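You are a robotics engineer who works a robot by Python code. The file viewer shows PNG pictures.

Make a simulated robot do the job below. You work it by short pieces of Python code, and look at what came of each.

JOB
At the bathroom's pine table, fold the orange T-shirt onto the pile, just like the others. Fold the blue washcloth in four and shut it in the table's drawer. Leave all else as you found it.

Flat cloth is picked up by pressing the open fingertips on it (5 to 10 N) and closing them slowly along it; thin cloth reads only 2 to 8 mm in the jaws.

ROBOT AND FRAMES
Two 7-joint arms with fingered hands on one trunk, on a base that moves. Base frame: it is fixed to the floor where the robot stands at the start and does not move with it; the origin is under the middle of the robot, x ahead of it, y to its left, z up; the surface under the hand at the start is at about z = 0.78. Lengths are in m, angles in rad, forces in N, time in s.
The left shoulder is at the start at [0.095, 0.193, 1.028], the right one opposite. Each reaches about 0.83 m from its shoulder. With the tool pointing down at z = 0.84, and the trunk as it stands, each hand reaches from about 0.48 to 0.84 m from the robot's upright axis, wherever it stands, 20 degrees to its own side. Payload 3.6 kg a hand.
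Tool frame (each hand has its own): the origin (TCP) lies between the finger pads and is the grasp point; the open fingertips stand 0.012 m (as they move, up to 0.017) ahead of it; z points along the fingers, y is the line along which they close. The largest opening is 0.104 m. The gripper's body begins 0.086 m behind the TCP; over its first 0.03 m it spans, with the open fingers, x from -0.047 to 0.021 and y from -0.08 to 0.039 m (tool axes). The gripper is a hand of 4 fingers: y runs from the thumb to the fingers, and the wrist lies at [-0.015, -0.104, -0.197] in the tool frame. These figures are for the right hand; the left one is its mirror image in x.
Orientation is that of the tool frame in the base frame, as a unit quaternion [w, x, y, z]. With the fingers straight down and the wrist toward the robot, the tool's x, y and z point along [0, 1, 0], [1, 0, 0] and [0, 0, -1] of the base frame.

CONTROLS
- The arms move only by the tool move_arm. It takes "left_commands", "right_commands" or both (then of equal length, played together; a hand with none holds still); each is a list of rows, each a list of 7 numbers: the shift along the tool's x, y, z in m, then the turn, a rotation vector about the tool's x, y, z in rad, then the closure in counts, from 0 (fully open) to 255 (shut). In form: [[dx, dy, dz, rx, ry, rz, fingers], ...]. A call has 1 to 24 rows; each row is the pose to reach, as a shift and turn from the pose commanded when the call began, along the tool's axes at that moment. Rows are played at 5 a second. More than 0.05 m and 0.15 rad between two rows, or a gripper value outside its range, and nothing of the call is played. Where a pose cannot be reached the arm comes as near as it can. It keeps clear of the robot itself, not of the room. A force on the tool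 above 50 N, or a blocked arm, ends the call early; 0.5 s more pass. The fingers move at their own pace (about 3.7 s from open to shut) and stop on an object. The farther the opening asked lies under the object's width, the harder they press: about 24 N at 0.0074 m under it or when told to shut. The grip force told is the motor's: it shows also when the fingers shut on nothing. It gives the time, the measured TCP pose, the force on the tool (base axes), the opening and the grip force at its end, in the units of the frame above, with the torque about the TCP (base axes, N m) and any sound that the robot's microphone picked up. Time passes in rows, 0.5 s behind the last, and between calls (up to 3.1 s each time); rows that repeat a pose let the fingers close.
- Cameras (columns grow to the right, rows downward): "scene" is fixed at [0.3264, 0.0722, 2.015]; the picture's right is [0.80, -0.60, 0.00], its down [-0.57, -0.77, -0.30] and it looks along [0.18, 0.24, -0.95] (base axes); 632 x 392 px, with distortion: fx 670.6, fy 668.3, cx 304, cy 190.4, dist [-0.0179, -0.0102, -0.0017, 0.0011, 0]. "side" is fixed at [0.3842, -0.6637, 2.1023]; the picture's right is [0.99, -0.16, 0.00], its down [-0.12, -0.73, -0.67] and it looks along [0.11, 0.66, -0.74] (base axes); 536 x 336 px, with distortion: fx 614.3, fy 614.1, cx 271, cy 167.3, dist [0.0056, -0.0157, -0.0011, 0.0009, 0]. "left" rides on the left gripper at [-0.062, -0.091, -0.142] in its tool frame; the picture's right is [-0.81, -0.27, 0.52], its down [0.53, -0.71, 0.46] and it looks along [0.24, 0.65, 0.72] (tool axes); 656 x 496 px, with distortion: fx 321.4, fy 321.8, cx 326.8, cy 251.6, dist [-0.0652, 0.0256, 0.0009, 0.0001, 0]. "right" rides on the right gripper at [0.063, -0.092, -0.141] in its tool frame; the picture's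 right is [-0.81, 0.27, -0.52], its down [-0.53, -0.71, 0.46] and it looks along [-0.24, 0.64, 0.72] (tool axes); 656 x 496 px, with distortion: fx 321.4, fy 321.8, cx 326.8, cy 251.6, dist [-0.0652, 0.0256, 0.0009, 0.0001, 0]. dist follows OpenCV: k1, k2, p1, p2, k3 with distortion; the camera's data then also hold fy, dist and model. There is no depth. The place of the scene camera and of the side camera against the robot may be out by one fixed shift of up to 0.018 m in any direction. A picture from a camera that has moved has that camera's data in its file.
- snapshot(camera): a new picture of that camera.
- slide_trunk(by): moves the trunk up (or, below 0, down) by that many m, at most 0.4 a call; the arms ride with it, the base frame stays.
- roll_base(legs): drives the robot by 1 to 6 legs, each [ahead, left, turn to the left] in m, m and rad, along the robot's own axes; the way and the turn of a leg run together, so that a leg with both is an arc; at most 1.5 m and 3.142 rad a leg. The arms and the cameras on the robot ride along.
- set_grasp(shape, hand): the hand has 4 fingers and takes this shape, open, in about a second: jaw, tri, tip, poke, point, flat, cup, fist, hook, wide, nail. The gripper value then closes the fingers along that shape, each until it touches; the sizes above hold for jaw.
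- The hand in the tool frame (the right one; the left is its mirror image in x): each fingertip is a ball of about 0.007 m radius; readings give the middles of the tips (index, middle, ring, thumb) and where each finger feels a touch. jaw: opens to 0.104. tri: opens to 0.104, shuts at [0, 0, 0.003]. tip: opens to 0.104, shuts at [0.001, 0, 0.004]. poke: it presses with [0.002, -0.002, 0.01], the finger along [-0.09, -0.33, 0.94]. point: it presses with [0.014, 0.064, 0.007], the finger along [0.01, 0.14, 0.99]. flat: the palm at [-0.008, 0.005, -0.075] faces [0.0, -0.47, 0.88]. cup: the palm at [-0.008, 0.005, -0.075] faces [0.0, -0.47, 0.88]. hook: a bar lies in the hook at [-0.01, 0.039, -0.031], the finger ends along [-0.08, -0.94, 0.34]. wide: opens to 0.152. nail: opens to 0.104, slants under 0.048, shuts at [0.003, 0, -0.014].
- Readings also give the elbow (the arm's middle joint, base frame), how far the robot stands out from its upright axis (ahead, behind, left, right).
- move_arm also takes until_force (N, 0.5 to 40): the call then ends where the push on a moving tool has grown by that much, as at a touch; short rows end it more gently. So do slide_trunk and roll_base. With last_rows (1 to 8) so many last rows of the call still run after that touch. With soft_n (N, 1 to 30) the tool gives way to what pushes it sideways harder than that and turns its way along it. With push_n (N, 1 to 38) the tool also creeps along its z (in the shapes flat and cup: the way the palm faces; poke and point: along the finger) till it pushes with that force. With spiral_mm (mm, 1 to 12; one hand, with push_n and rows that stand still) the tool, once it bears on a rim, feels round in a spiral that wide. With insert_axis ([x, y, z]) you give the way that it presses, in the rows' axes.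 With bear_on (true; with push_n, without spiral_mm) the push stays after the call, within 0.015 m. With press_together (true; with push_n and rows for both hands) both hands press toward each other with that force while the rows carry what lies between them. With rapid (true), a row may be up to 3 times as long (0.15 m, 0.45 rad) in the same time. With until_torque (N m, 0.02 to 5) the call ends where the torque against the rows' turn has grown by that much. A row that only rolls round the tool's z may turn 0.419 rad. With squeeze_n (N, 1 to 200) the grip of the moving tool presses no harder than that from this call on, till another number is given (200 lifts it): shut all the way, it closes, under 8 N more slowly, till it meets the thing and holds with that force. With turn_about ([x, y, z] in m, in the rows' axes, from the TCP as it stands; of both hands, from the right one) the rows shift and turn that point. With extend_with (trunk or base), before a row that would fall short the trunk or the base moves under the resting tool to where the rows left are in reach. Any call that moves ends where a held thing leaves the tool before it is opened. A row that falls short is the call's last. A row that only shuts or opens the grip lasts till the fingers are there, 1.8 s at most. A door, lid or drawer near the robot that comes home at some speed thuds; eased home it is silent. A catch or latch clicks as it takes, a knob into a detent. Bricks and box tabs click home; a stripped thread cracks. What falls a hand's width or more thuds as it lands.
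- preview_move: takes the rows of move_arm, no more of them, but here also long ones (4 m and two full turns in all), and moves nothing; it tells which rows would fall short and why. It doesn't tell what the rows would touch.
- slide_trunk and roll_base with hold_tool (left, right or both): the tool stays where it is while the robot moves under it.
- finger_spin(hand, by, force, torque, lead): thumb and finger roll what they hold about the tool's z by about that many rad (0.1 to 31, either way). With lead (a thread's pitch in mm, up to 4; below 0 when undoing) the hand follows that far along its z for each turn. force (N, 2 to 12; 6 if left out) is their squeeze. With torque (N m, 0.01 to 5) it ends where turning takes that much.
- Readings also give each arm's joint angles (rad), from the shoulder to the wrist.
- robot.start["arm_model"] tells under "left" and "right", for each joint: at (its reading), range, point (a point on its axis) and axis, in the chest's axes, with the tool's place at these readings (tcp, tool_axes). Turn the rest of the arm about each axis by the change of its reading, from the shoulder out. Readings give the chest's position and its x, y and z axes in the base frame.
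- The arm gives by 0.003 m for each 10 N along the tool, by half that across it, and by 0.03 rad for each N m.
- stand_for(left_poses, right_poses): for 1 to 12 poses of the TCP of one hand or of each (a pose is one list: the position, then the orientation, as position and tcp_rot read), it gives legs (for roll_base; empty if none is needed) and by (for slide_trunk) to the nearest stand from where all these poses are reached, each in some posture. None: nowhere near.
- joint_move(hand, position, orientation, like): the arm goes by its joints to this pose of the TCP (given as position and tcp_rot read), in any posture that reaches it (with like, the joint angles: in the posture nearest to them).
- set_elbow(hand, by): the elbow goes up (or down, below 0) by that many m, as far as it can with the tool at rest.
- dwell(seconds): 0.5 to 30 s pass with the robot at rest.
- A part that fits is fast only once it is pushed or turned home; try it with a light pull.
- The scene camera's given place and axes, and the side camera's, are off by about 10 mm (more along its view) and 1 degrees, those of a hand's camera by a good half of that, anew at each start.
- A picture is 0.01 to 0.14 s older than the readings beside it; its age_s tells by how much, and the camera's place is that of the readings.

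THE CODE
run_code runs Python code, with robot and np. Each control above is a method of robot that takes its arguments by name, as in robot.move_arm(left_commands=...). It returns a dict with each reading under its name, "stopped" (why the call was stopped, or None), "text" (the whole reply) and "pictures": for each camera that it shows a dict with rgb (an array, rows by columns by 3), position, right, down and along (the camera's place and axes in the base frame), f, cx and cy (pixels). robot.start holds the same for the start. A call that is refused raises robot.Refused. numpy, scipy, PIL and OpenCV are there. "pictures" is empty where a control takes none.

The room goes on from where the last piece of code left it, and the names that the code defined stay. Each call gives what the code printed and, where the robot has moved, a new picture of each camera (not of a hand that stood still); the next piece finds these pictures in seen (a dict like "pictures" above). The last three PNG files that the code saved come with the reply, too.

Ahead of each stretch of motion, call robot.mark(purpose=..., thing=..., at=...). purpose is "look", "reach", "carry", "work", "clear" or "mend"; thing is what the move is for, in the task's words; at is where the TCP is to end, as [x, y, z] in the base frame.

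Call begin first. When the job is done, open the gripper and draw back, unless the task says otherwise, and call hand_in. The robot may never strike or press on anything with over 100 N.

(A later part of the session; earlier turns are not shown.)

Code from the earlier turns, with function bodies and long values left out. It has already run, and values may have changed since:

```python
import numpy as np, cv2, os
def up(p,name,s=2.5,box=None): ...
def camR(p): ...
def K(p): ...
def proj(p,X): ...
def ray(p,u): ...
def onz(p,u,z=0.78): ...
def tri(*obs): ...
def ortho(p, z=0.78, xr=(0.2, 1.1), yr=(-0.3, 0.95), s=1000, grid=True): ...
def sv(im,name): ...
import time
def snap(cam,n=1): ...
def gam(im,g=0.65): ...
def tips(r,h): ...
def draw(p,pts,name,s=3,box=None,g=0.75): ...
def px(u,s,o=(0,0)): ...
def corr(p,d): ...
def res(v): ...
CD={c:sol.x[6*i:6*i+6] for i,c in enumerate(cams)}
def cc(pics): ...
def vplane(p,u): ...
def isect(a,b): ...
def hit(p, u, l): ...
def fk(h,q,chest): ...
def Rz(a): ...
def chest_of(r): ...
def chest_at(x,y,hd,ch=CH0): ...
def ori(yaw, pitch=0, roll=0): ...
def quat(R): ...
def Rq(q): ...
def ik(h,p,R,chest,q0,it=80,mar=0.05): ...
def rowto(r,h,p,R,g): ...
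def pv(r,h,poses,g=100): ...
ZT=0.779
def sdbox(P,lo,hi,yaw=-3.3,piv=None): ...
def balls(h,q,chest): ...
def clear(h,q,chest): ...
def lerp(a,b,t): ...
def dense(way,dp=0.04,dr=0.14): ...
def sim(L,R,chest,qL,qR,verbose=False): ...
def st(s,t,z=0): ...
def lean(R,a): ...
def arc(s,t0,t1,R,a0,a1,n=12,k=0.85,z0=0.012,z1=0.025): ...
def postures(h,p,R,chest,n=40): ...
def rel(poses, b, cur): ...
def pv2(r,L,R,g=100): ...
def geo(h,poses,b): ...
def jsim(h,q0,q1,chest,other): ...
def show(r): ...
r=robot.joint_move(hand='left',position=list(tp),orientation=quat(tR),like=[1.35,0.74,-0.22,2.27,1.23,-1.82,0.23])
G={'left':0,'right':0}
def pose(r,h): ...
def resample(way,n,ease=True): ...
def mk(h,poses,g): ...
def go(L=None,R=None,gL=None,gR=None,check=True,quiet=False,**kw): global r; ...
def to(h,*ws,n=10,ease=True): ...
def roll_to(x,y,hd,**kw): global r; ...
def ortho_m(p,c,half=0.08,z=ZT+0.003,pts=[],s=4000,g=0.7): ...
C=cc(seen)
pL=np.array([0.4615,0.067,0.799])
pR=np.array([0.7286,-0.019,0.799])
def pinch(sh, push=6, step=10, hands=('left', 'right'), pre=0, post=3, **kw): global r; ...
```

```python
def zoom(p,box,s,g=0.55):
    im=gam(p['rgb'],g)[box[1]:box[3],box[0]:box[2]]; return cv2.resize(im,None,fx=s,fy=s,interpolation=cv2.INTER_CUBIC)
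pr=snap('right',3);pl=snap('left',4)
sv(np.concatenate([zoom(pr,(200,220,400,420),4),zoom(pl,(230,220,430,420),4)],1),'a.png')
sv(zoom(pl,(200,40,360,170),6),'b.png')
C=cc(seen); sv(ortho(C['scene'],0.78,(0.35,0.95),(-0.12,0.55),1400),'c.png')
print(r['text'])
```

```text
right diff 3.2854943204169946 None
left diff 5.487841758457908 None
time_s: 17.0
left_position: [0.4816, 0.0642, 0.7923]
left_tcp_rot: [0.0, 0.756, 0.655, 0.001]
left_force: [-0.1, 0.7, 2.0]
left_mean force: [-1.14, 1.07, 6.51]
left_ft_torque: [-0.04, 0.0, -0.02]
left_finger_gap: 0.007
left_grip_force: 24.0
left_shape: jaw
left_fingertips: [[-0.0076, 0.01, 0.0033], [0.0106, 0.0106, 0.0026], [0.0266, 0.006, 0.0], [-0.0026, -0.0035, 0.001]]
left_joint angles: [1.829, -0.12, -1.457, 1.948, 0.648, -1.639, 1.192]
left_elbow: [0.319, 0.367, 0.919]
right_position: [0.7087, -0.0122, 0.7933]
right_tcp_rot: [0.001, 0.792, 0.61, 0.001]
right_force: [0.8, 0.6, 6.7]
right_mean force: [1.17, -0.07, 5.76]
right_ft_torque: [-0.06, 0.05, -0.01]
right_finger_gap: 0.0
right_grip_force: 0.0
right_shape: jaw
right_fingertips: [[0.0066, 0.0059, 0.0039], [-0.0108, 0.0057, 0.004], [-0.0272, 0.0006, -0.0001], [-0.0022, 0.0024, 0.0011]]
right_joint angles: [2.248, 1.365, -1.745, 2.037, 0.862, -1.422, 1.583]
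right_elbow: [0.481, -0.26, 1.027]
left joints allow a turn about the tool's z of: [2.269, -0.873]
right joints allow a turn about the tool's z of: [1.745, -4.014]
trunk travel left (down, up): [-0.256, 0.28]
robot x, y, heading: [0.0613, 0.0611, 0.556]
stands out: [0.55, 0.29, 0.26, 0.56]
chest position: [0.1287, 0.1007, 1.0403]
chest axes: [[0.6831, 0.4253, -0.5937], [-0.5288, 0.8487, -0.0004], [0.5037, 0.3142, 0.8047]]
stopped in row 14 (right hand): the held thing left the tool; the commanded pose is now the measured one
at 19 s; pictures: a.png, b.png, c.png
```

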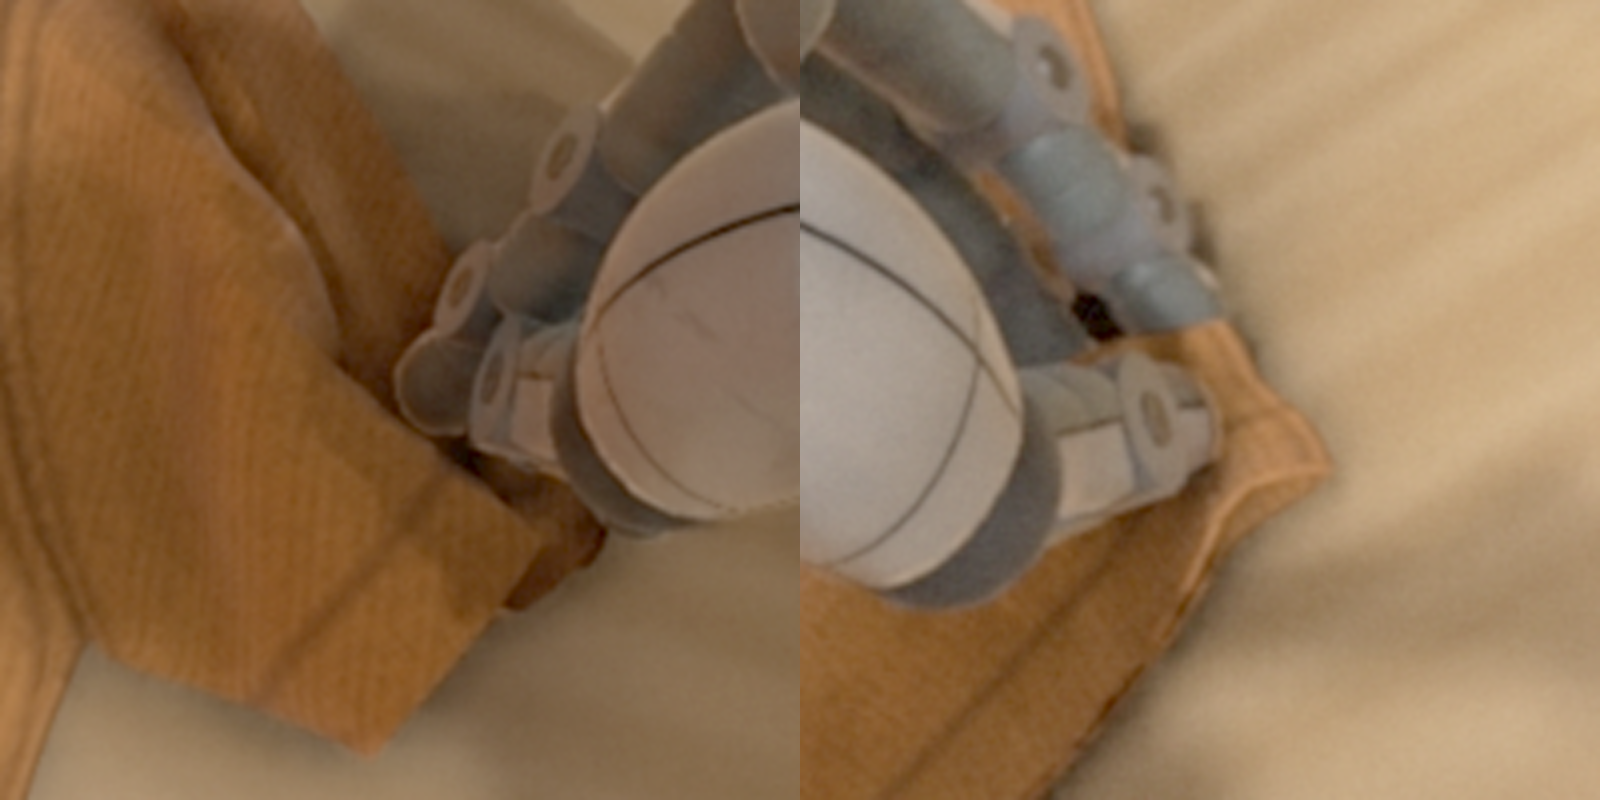

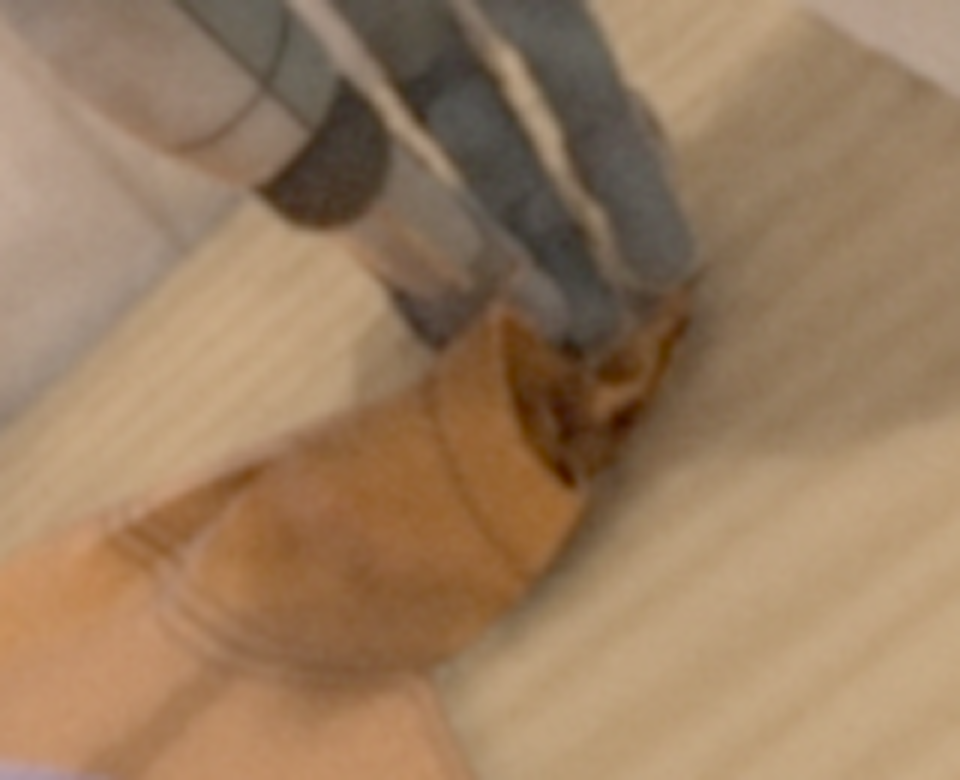

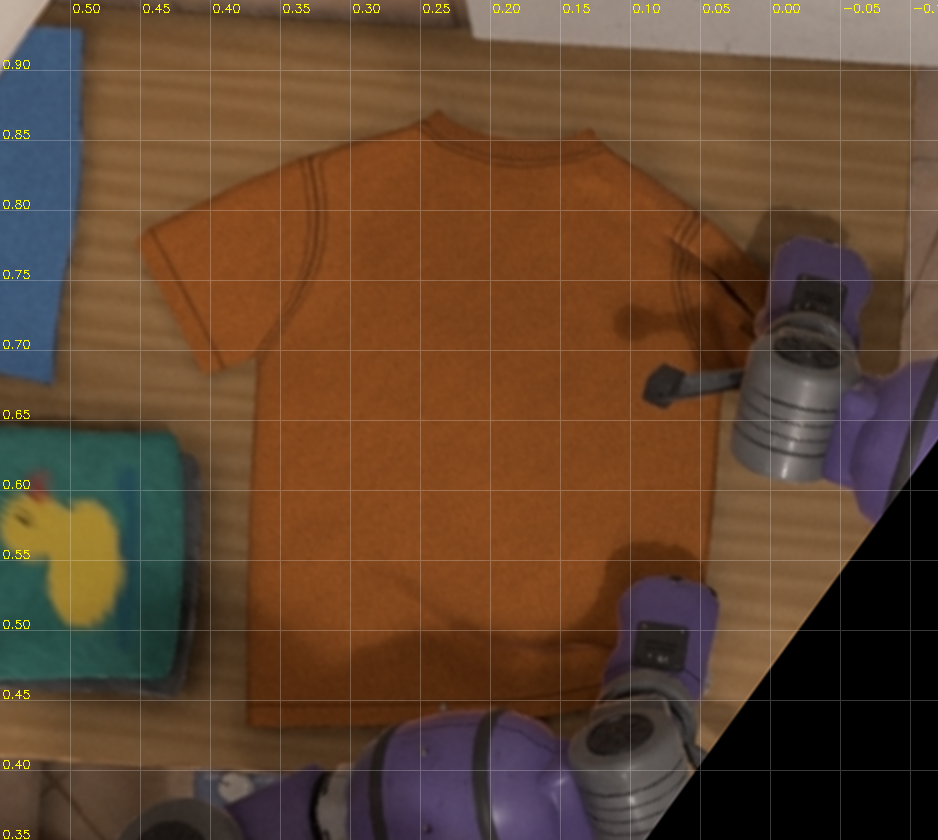

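```python
robot.mark(purpose='mend',thing='orange T-shirt, right sleeve: grip anew',at=[0.715,-0.005,0.83])
p,Q=pose(r,'right')
R=to('right',(p+[0.004,0,0.022],Q),(np.array([0.715,-0.005,0.83]),ori(-15,1)),n=9)
go(None,R,gR=[255,250,235,215,195,170,145,120,100],check=False)
print(r['right_fingertips'],r['right_ft_torque'])
```

```text
left [0.4821 0.0639 0.7927] yaw -8.2 z [ 0.  0. -1.] F [-0.7, 1.3, 3.8] gap 0.0025 grip 24.0 elb [0.319, 0.367, 0.919] q [1.83, -0.12, -1.46, 1.95, 0.65, -1.64, 1.19] clear 0.064 table
right [ 0.7153 -0.006   0.8268] yaw -14.8 z [ 0.02 -0.01 -1.  ] F [0.3, -0.3, -0.2] gap 0.0574 grip 0.0 elb [0.485, -0.255, 1.033] q [2.29, 1.35, -1.69, 2.03, 0.9, -1.49, 1.54] clear 0.055 tall
t 21.6 stopped None base [0.0613, 0.0611, 0.556] chest [0.1291, 0.1006, 1.0403]
{"right joints allow a turn about the tool's z of": [1.92, -3.84]}
wall 28 s
[[0.007, 0.0369, 0.0039], [-0.0116, 0.0375, 0.0042], [-0.0266, 0.0385, -0.0007], [0.0, -0.0378, 0.0026]] [0.04, 0.01, 0.02]
at 22 s; pictures: scene, right, left, side
```

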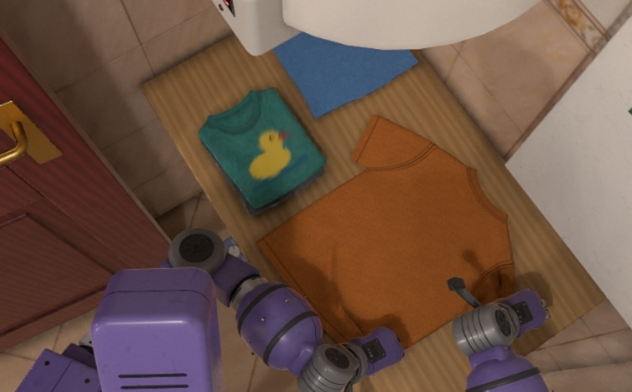

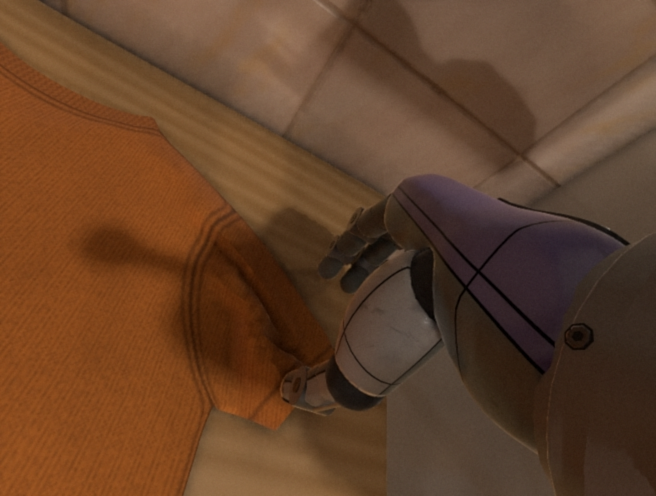

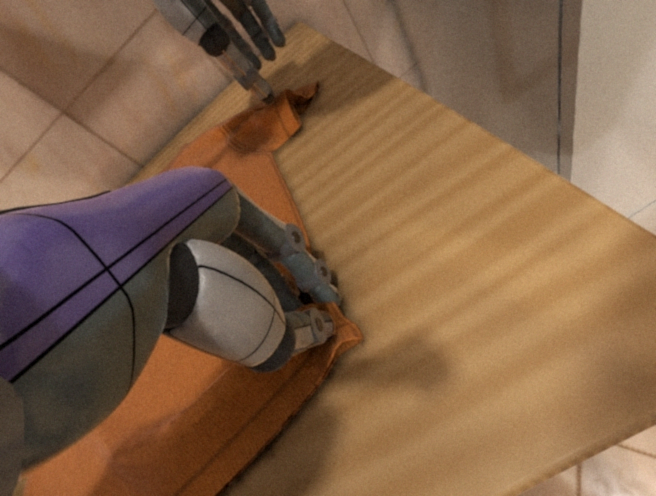

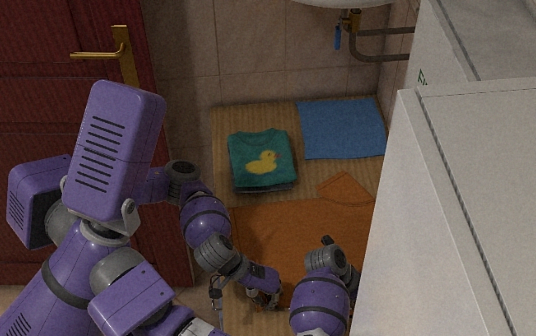

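```python
pr=snap('right',4);pl=snap('left',5)
sv(np.concatenate([zoom(pr,(170,220,400,450),4,0.5),zoom(pl,(215,50,330,165),8)],1),'a.png')
C=cc({'right':pr,'left':pl})
sv(np.concatenate([ortho_m(C['right'],r['right_position'],pts=tips(r,'right'),g=0.5),zoom(pl,(260,260,388,388),5)],1),'b.png')
```

```text
right diff 3.702557451481773 None
left diff 4.134764088316286 None
at 22 s; pictures: a.png, b.png
```

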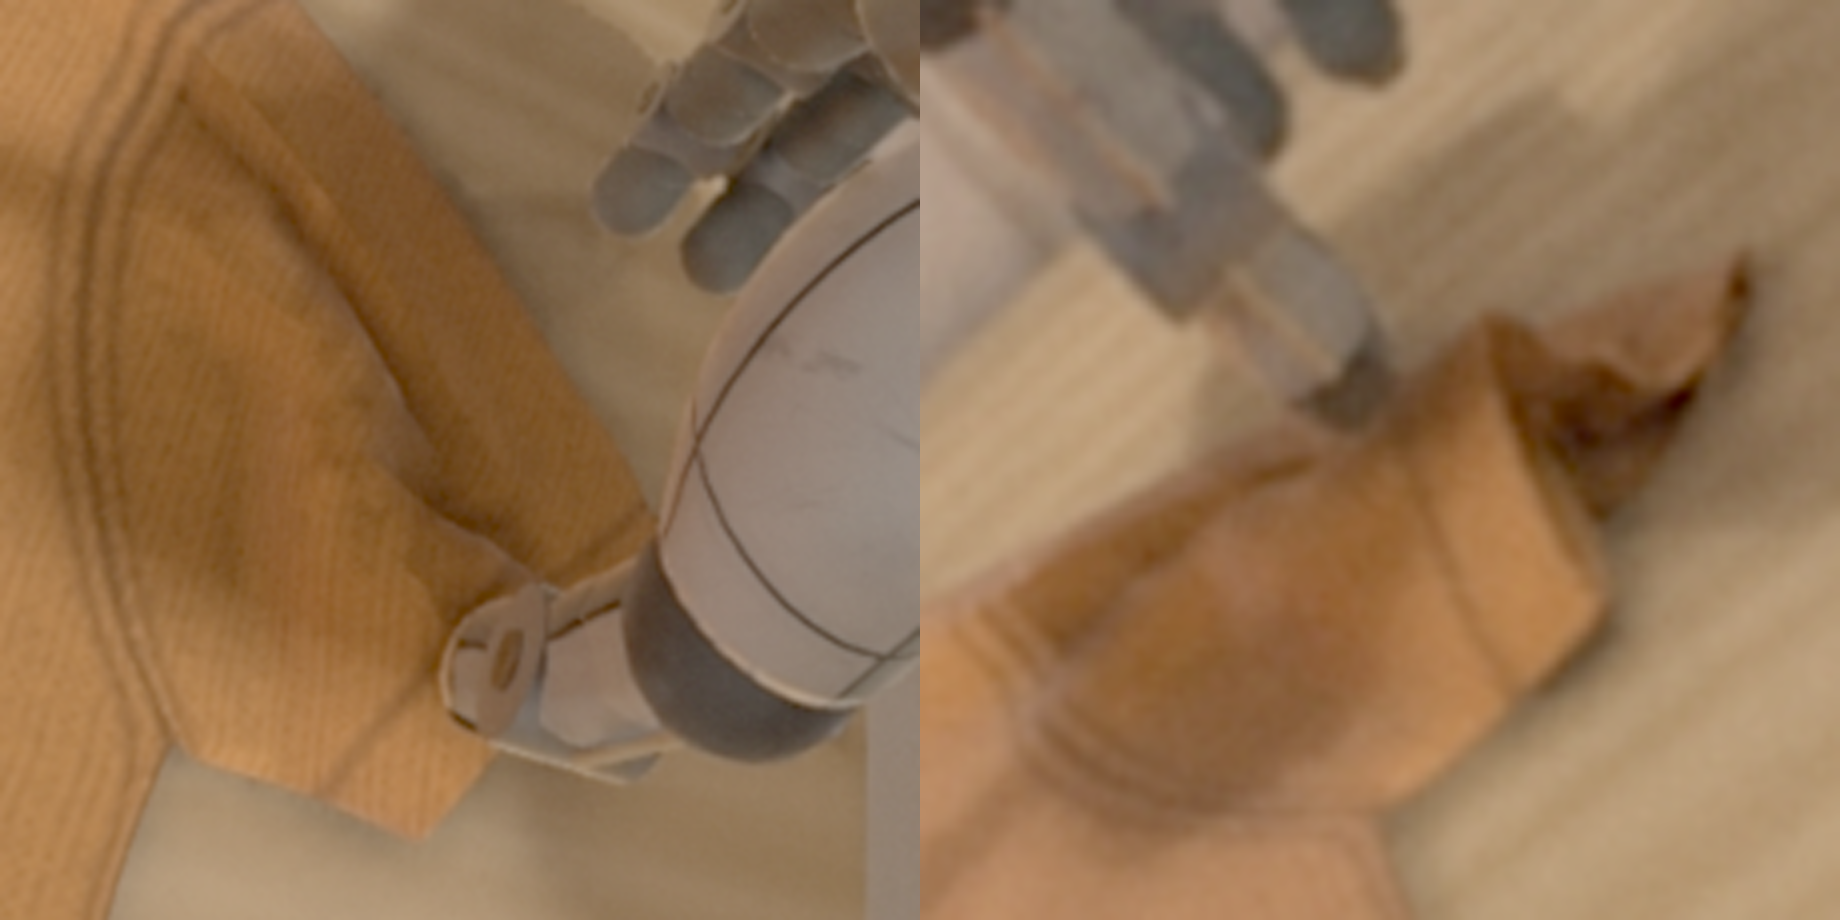

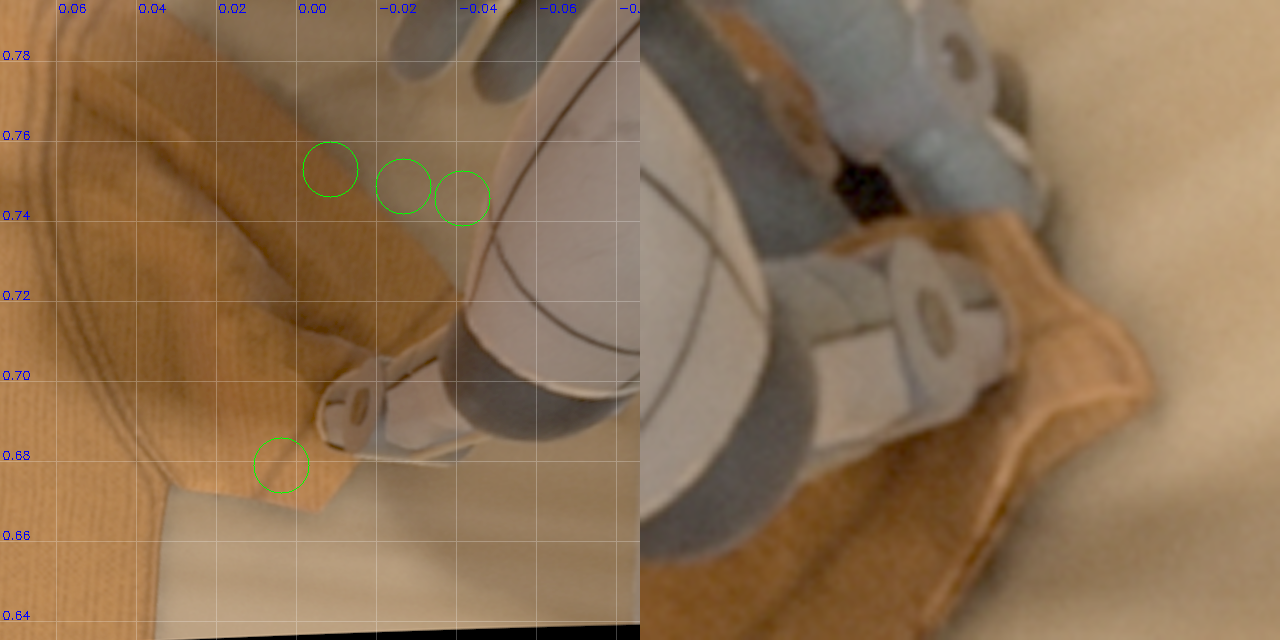

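```python
uL=lambda x,y: px((x-920,y),8,(215,50)); uR=lambda x,y: px((x,y),4,(170,220))
print('inner tip',tri((C['left'],uL(1605,600)),(C['right'],uR(425,840))))
print('thumb',proj(C['left'],tips(r,'right')[3]),uL(1335,385))
d=ray(C['left'],uL(1490,318))[0]
for z in(0.79,0.795,0.80,0.805,0.81):
    X=onz(C['left'],uL(1490,318),z)[0]; print(X,(proj(C['right'],X)-(170,220))*4)
print('outer tip',onz(C['left'],uL(1745,262),0.785),'valley',onz(C['left'],uL(1650,388),0.785))
```

```text
inner tip (array([ 0.6668, -0.0033,  0.784 ]), [array([ 0.8, -2. ]), array([-3.5,  0.3])])
thumb [263.7865  89.7503] [266.4375  97.6875]
[ 0.7299 -0.0154  0.79  ] [548.7494 420.6587]
[ 0.7175 -0.0144  0.795 ] [551.0357 483.3811]
[ 0.7052 -0.0134  0.8   ] [553.6072 553.1531]
[ 0.6928 -0.0125  0.805 ] [556.5151 631.1676]
[ 0.6804 -0.0115  0.81  ] [559.8219 718.9028]
outer tip [[ 0.7023 -0.0417  0.785 ]] valley [[ 0.6945 -0.0227  0.785 ]]
at 22 s; pictures: none, as the robot has not moved
```

```python
Q=ori(-15,2)
R=to('right',(np.array([0.7035,-0.005,0.818]),Q),(np.array([0.7035,-0.005,0.797]),Q),n=7)
go(None,R,gR=[115,130,145,155,160,160,160],check=False,quiet=True); print(r['right_force'],r['right_ft_torque'],r['right_finger_gap'])
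go(None,[pose(r,'right')]*4,push_n=6,check=False,quiet=True); print(r['right_position'],r['right_force'],r['right_ft_torque'])
pinch({'right':-0.3},hands=('right',),step=12,post=2)
```

```text
[0.2, 0.1, 0.2] [-0.01, 0.04, 0.0] 0.0376
[0.7034, -0.0043, 0.7937] [0.0, -0.5, 5.9] [0.07, 0.19, 0.02]
left [0.482  0.0639 0.7928] yaw -8.2 z [ 0.  0. -1.] F [-0.2, 0.4, 3.1] gap 0.0025 grip 23.8 elb [0.319, 0.367, 0.919] q [1.83, -0.12, -1.46, 1.95, 0.65, -1.64, 1.19] clear 0.064 table
right [ 0.6997 -0.0025  0.7923] yaw -15.3 z [ 0.04 -0.01 -1.  ] F [0.4, -0.1, 6.1] gap 0.0074 grip 23.7 elb [0.485, -0.255, 1.024] q [2.2, 1.35, -1.71, 2.09, 0.81, -1.47, 1.65] clear 0.055 tall
t 27.9 stopped None base [0.0613, 0.0611, 0.556] chest [0.1287, 0.1007, 1.0403]
{'left_mean force': [-0.31, 0.61, 3.16], 'right_mean force': [0.99, -0.34, 6.58], "right joints allow a turn about the tool's z of": [1.571, -4.014]}
wall 54
[[0.0061, 0.0115, 0.0046], [-0.0108, 0.011, 0.0031], [-0.0272, 0.0064, -0.0003], [0.0016, -0.004, 0.0002]]
at 28 s; pictures: scene, right, side
```

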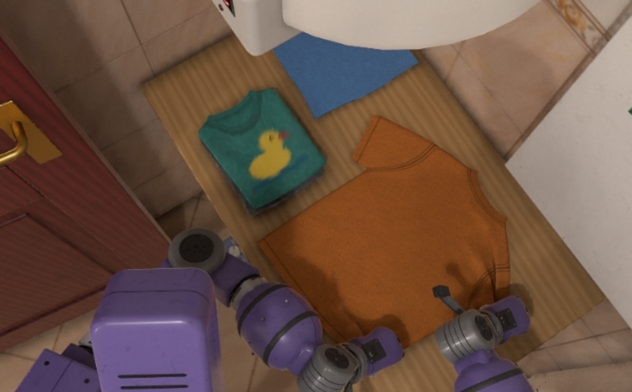

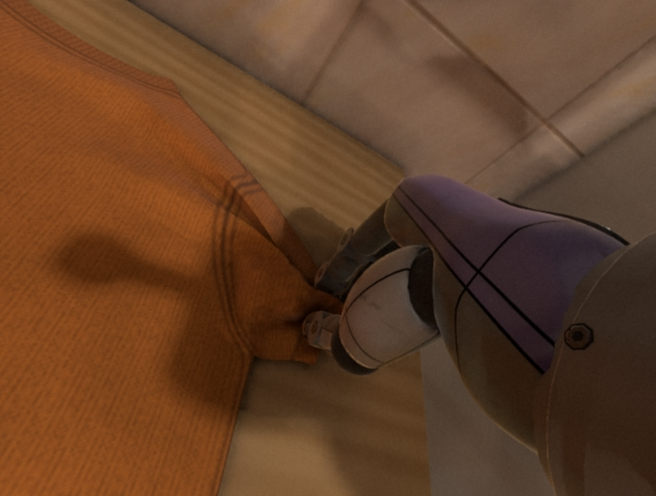

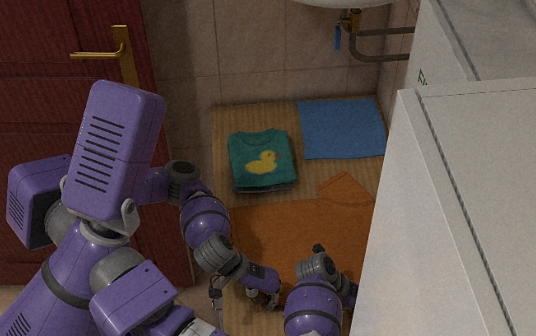

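```python
def top(p=None,xr=(0.35,0.95),yr=(-0.12,0.68),s=1300,z=ZT+0.003,pts=[],lines=[]):
    p=p or corr(seen['scene'],CD['scene']); im=gam(ortho(p,z,xr,yr,s),0.8)
    f=lambda q:(int((yr[1]-q[1])*s),int((xr[1]-q[0])*s))
    for q in pts: cv2.circle(im,f(q),5,(0,255,0),1)
    for a,b in lines: cv2.line(im,f(a),f(b),(0,255,255),1)
    return im
ps=corr(snap('scene'),CD['scene'])
sv(top(ps,pts=[r['left_position'],r['right_position']],lines=[(st(0,t),st(0.45,t)) for t in(-0.088,0,0.088)]),'a.png')
```

```text
at 28 s; pictures: a.png
```

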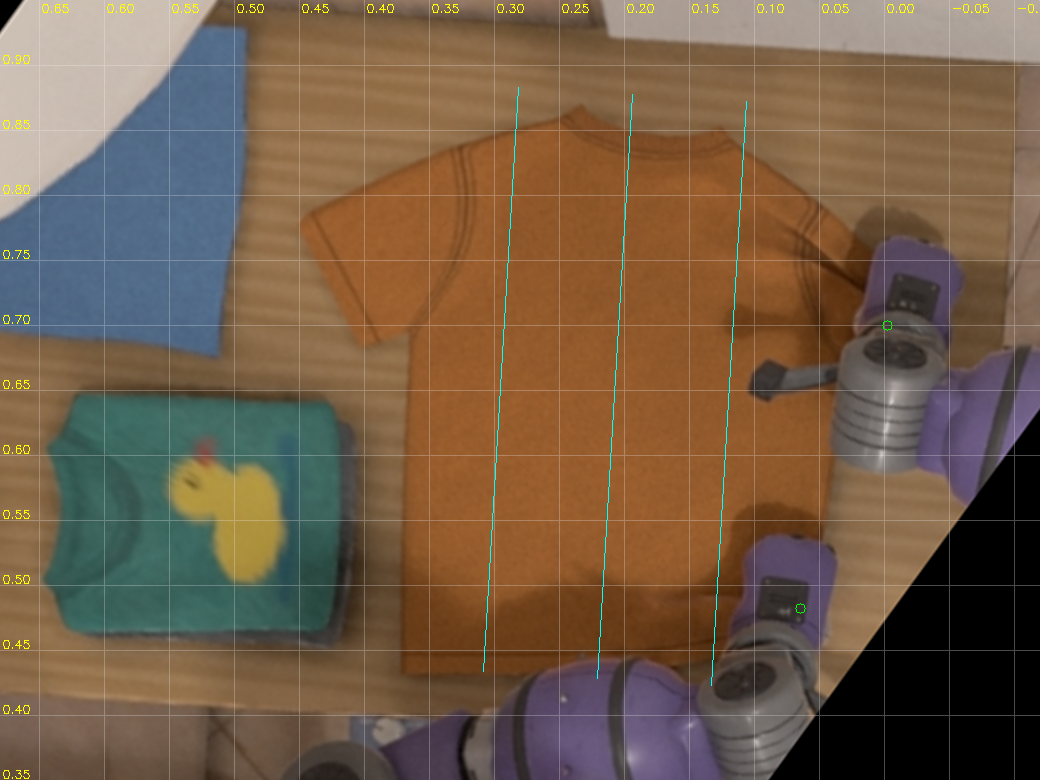

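```python
O=np.array([0.425,0.211]); SY=-3.9; U=Rz(SY)[:2,0]; V=Rz(SY)[:2,1]
def tost(p): d=np.array(p)[:2]-O; return float(d@U),float(d@V)
sL,tL=tost(r['left_position']); sR,tR_=tost(r['right_position']); print(sL,tL,sR,tR_)
def ease(n): t=np.arange(1,n+1)/n; return 0.6*t+0.4*(1-np.cos(np.pi*t))/2
def arc2(s0,s1,t0,t1,R,a0,a1,fs,k=0.85,z0=0.014,z1=0.028):
    c=(t0+t1)/2; d=(t0-t1)/2
    return [(st(s0+(s1-s0)*f,c+d*np.cos(np.pi*f),z0+(z1-z0)*f+k*abs(d)*np.sin(np.pi*f)),lean(R,a0+(a1-a0)*f)) for f in fs]
fs=ease(16)
FL=arc2(sL,sL,tL,-0.043,pose(r,'left')[1],0,45,fs,z1=0.032); FR=arc2(sR,sR+0.008,tR_,0.006,pose(r,'right')[1],0,40,fs)
print(sim(FL,FR,chest_of(r),r['left_joint angles'],r['right_joint angles'])[0]); print(pv2(r,FL,FR,255))
robot.mark(purpose='work',thing='orange T-shirt: fold the right side in',at=list(FR[-1][0]))
go(FL[:9],FR[:9])
```

```text
0.0668730531504875 -0.1428824858487984 0.28858513595317126 -0.19432179318565806
{'errL': 0, 'errR': 0, 'room': (np.float64(0.046), 'left table', 15), 'arms': np.float64(0.062)}
every row is in reach
left [0.4864 0.125  0.8438] yaw -8.0 z [-0.03 -0.44 -0.9 ] F [-0.2, 0.1, 0.1] gap 0.0023 grip 24.5 elb [0.251, 0.471, 0.907] q [1.77, 0.27, -1.22, 2.09, 0.93, -1.25, 1.13] clear 0.087 door
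right [0.7112 0.1201 0.8808] yaw -13.6 z [ 0.01 -0.4  -0.92] F [0.2, -0.4, 0.0] gap 0.0055 grip 24.6 elb [0.553, -0.073, 1.084] q [2.45, 0.7, -1.83, 1.66, 1.03, -1.9, 1.52] clear 0.103 wcab
t 30.2 stopped None base [0.0613, 0.0611, 0.556] chest [0.1291, 0.1004, 1.0402]
{"left joints allow a turn about the tool's z of": [2.094, -1.396], "right joints allow a turn about the tool's z of": [1.222, -2.618]}
wall 36 s
at 30 s; pictures: scene, right, left, side
```

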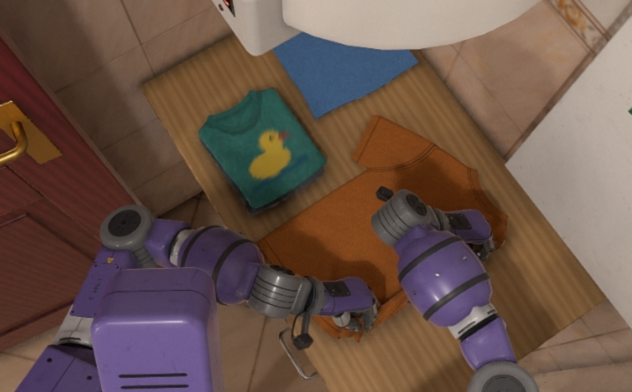

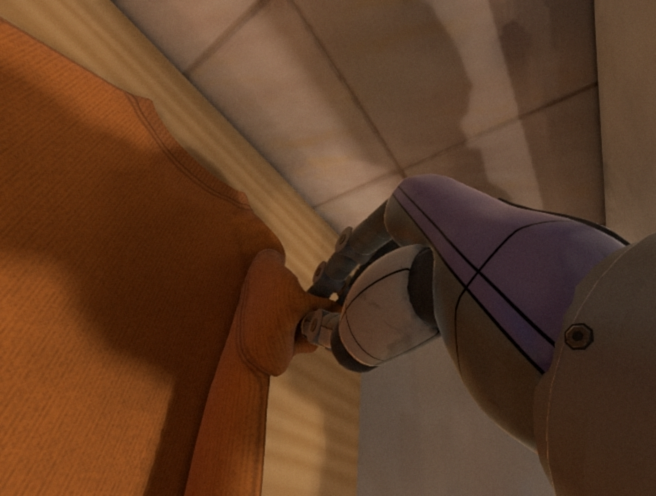

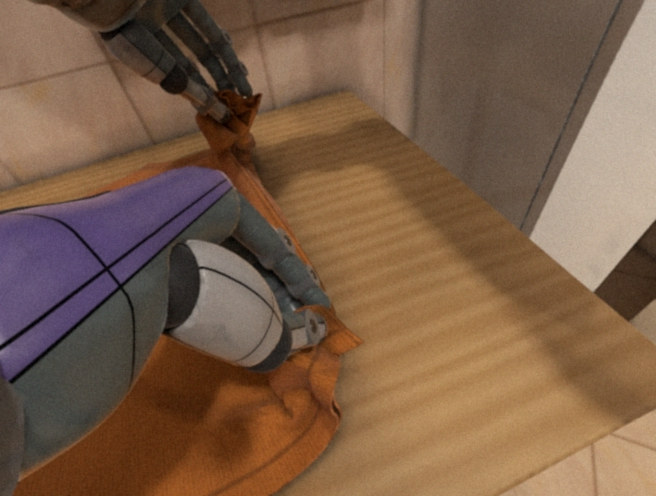

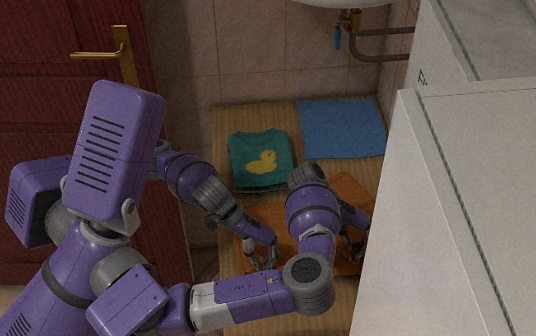

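```python
print(sim(FL[9:],FR[9:],chest_of(r),r['left_joint angles'],r['right_joint angles'])[0])
go(FL[9:],FR[9:])
sv(top(corr(r['pictures']['scene'],CD['scene']),pts=[r['left_position'],r['right_position']],lines=[(st(0,t),st(0.45,t)) for t in(-0.088,0,0.088)]),'a.png')
```

```text
{'errL': 0, 'errR': 0, 'room': (np.float64(0.046), 'left table', 6), 'arms': np.float64(0.064)}
left [0.4885 0.164  0.8105] yaw -6.8 z [-0.05 -0.7  -0.71] F [-0.2, 0.9, 0.5] gap 0.0023 grip 24.3 elb [0.175, 0.498, 0.86] q [1.53, 0.48, -1.12, 2.01, 1.16, -0.88, 0.87] clear 0.046 table
right [0.722  0.1966 0.8065] yaw -11.3 z [-0.01 -0.65 -0.76] F [0.0, -0.7, -0.2] gap 0.0055 grip 23.8 elb [0.529, 0.075, 1.043] q [2.29, 0.21, -2.05, 1.07, 1.05, -1.85, 1.39] clear 0.055 table
t 32.4 stopped None base [0.0613, 0.0611, 0.556] chest [0.1288, 0.1002, 1.0427]
{"left joints allow a turn about the tool's z of": [1.92, -1.222], "right joints allow a turn about the tool's z of": [0.524, -1.92]}
wall 30 s
Traceback (most recent call last):
  File "code27", line 4, in <module>
    sv(top(corr(r['pictures']['scene'],CD['scene']),pts=[r['left_position'],r['right_position']],lines=[(st(0,t),st(0.45,t)) for t in(-0.088,0,0.088)]),'a.png')
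                ~~~~~~~~~~~~~^^^^^^^^^
KeyError: 'scene'
at 32 s; pictures: scene, right, left, side
```

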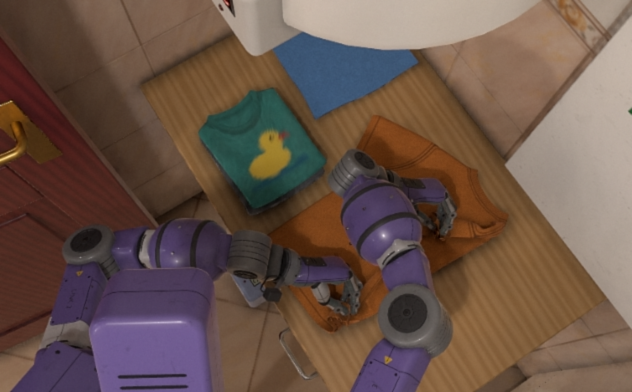

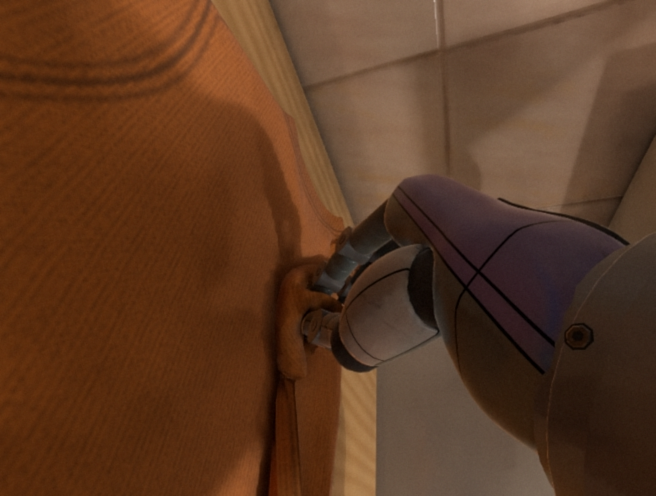

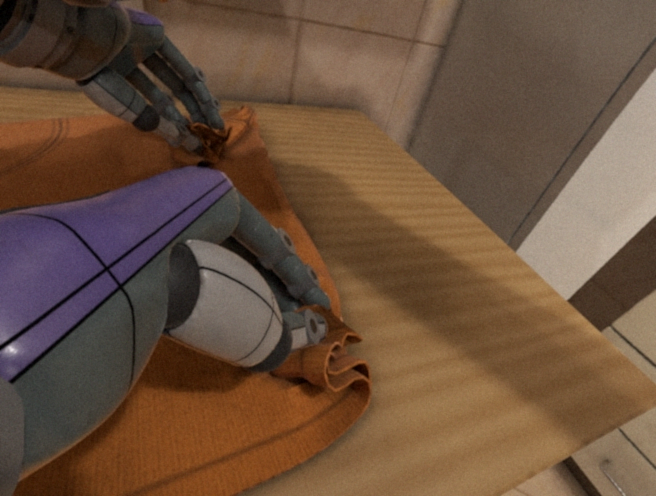

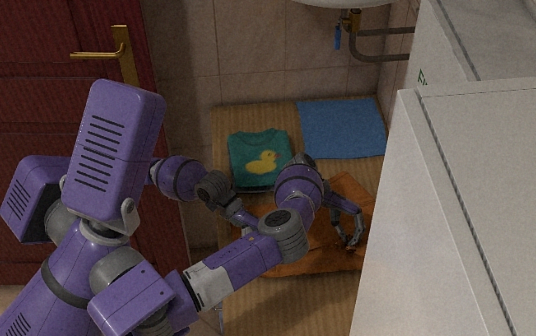

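```python
LN=lambda:[(st(0,t),st(0.45,t)) for t in(-0.088,0,0.088)]
sv(top(corr(snap('scene',2),CD['scene']),xr=(0.38,0.92),yr=(-0.02,0.5),s=1800,pts=[r['left_position'],r['right_position']],lines=LN()),'a.png')
pl=snap('left',4); pr=snap('right',3)
sv(np.concatenate([zoom(pl,(240,270,400,450),5,0.6),zoom(pl,(140,70,300,250),5,0.6)],1),'b.png')
```

```text
scene diff 0.8379590760354775 None
left diff 3.3351148619853133 None
right diff 1.9954544895751376 None
at 32 s; pictures: a.png, b.png
```

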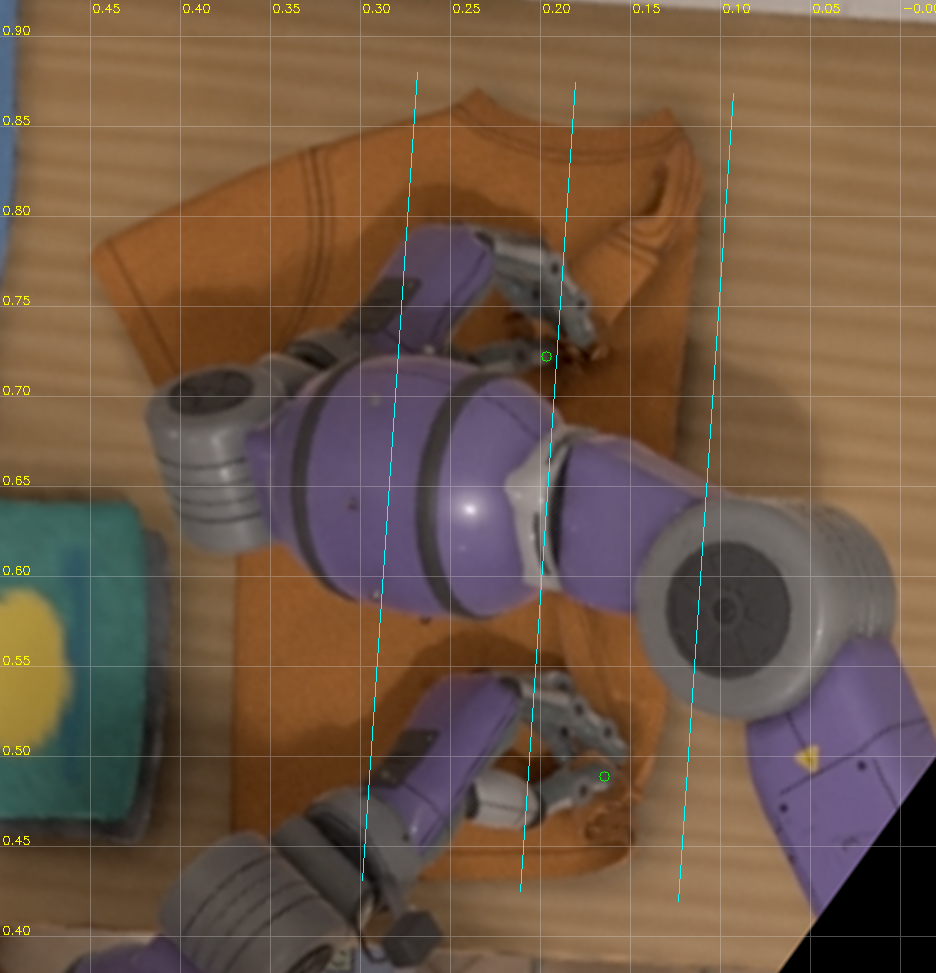

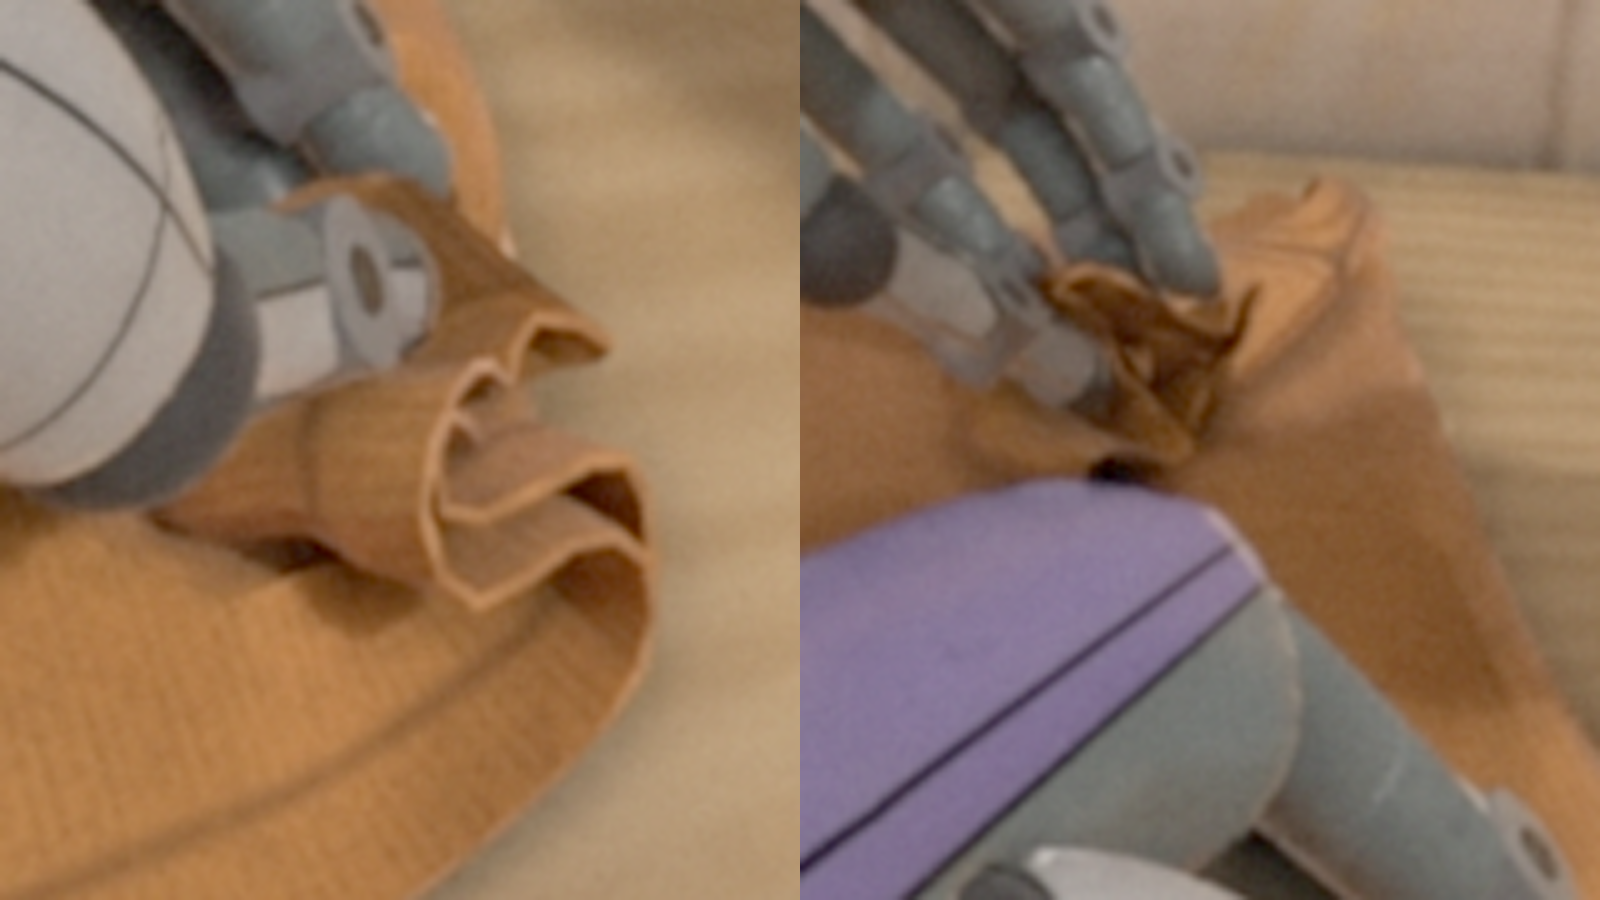

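```python
QL0=ori(-8); QR0=ori(-15,2)
L=to('left',(st(sL-0.004,-0.052,0.055),lean(QL0,75)),n=6); R=to('right',(st(sR+0.008,-0.004,0.06),lean(QR0,58)),n=6)
print(sim(L,R,chest_of(r),r['left_joint angles'],r['right_joint angles'])[0])
go(L,R)
pl=snap('left',3)
sv(np.concatenate([zoom(pl,(220,260,420,460),4,0.6),zoom(pl,(130,60,330,260),4,0.6)],1),'b.png')
```

```text
{'errL': 0, 'errR': 0, 'room': (np.float64(0.021), 'left table', 5), 'arms': np.float64(0.067)}
left [0.4842 0.1551 0.8337] yaw -4.7 z [-0.06 -0.96 -0.26] F [0.0, 0.3, -0.4] gap 0.0022 grip 24.0 elb [0.135, 0.477, 0.81] q [1.29, 0.48, -0.98, 1.89, 1.7, -0.63, 0.5] clear 0.020 table
right [0.7207 0.1868 0.8388] yaw -8.3 z [-0.03 -0.85 -0.53] F [-0.1, -1.3, -0.3] gap 0.0055 grip 23.8 elb [0.51, 0.112, 1.034] q [2.27, 0.08, -2.16, 0.88, 1.02, -1.97, 1.11] clear 0.040 table
t 34.0 stopped None base [0.0613, 0.0611, 0.556] chest [0.1292, 0.1005, 1.0406]
{"left joints allow a turn about the tool's z of": [2.443, -1.222], "right joints allow a turn about the tool's z of": [0.349, -1.571]}
wall 34 s
left diff 8.997132548190402 None
at 34 s; pictures: scene, right, left, side, b.png
```

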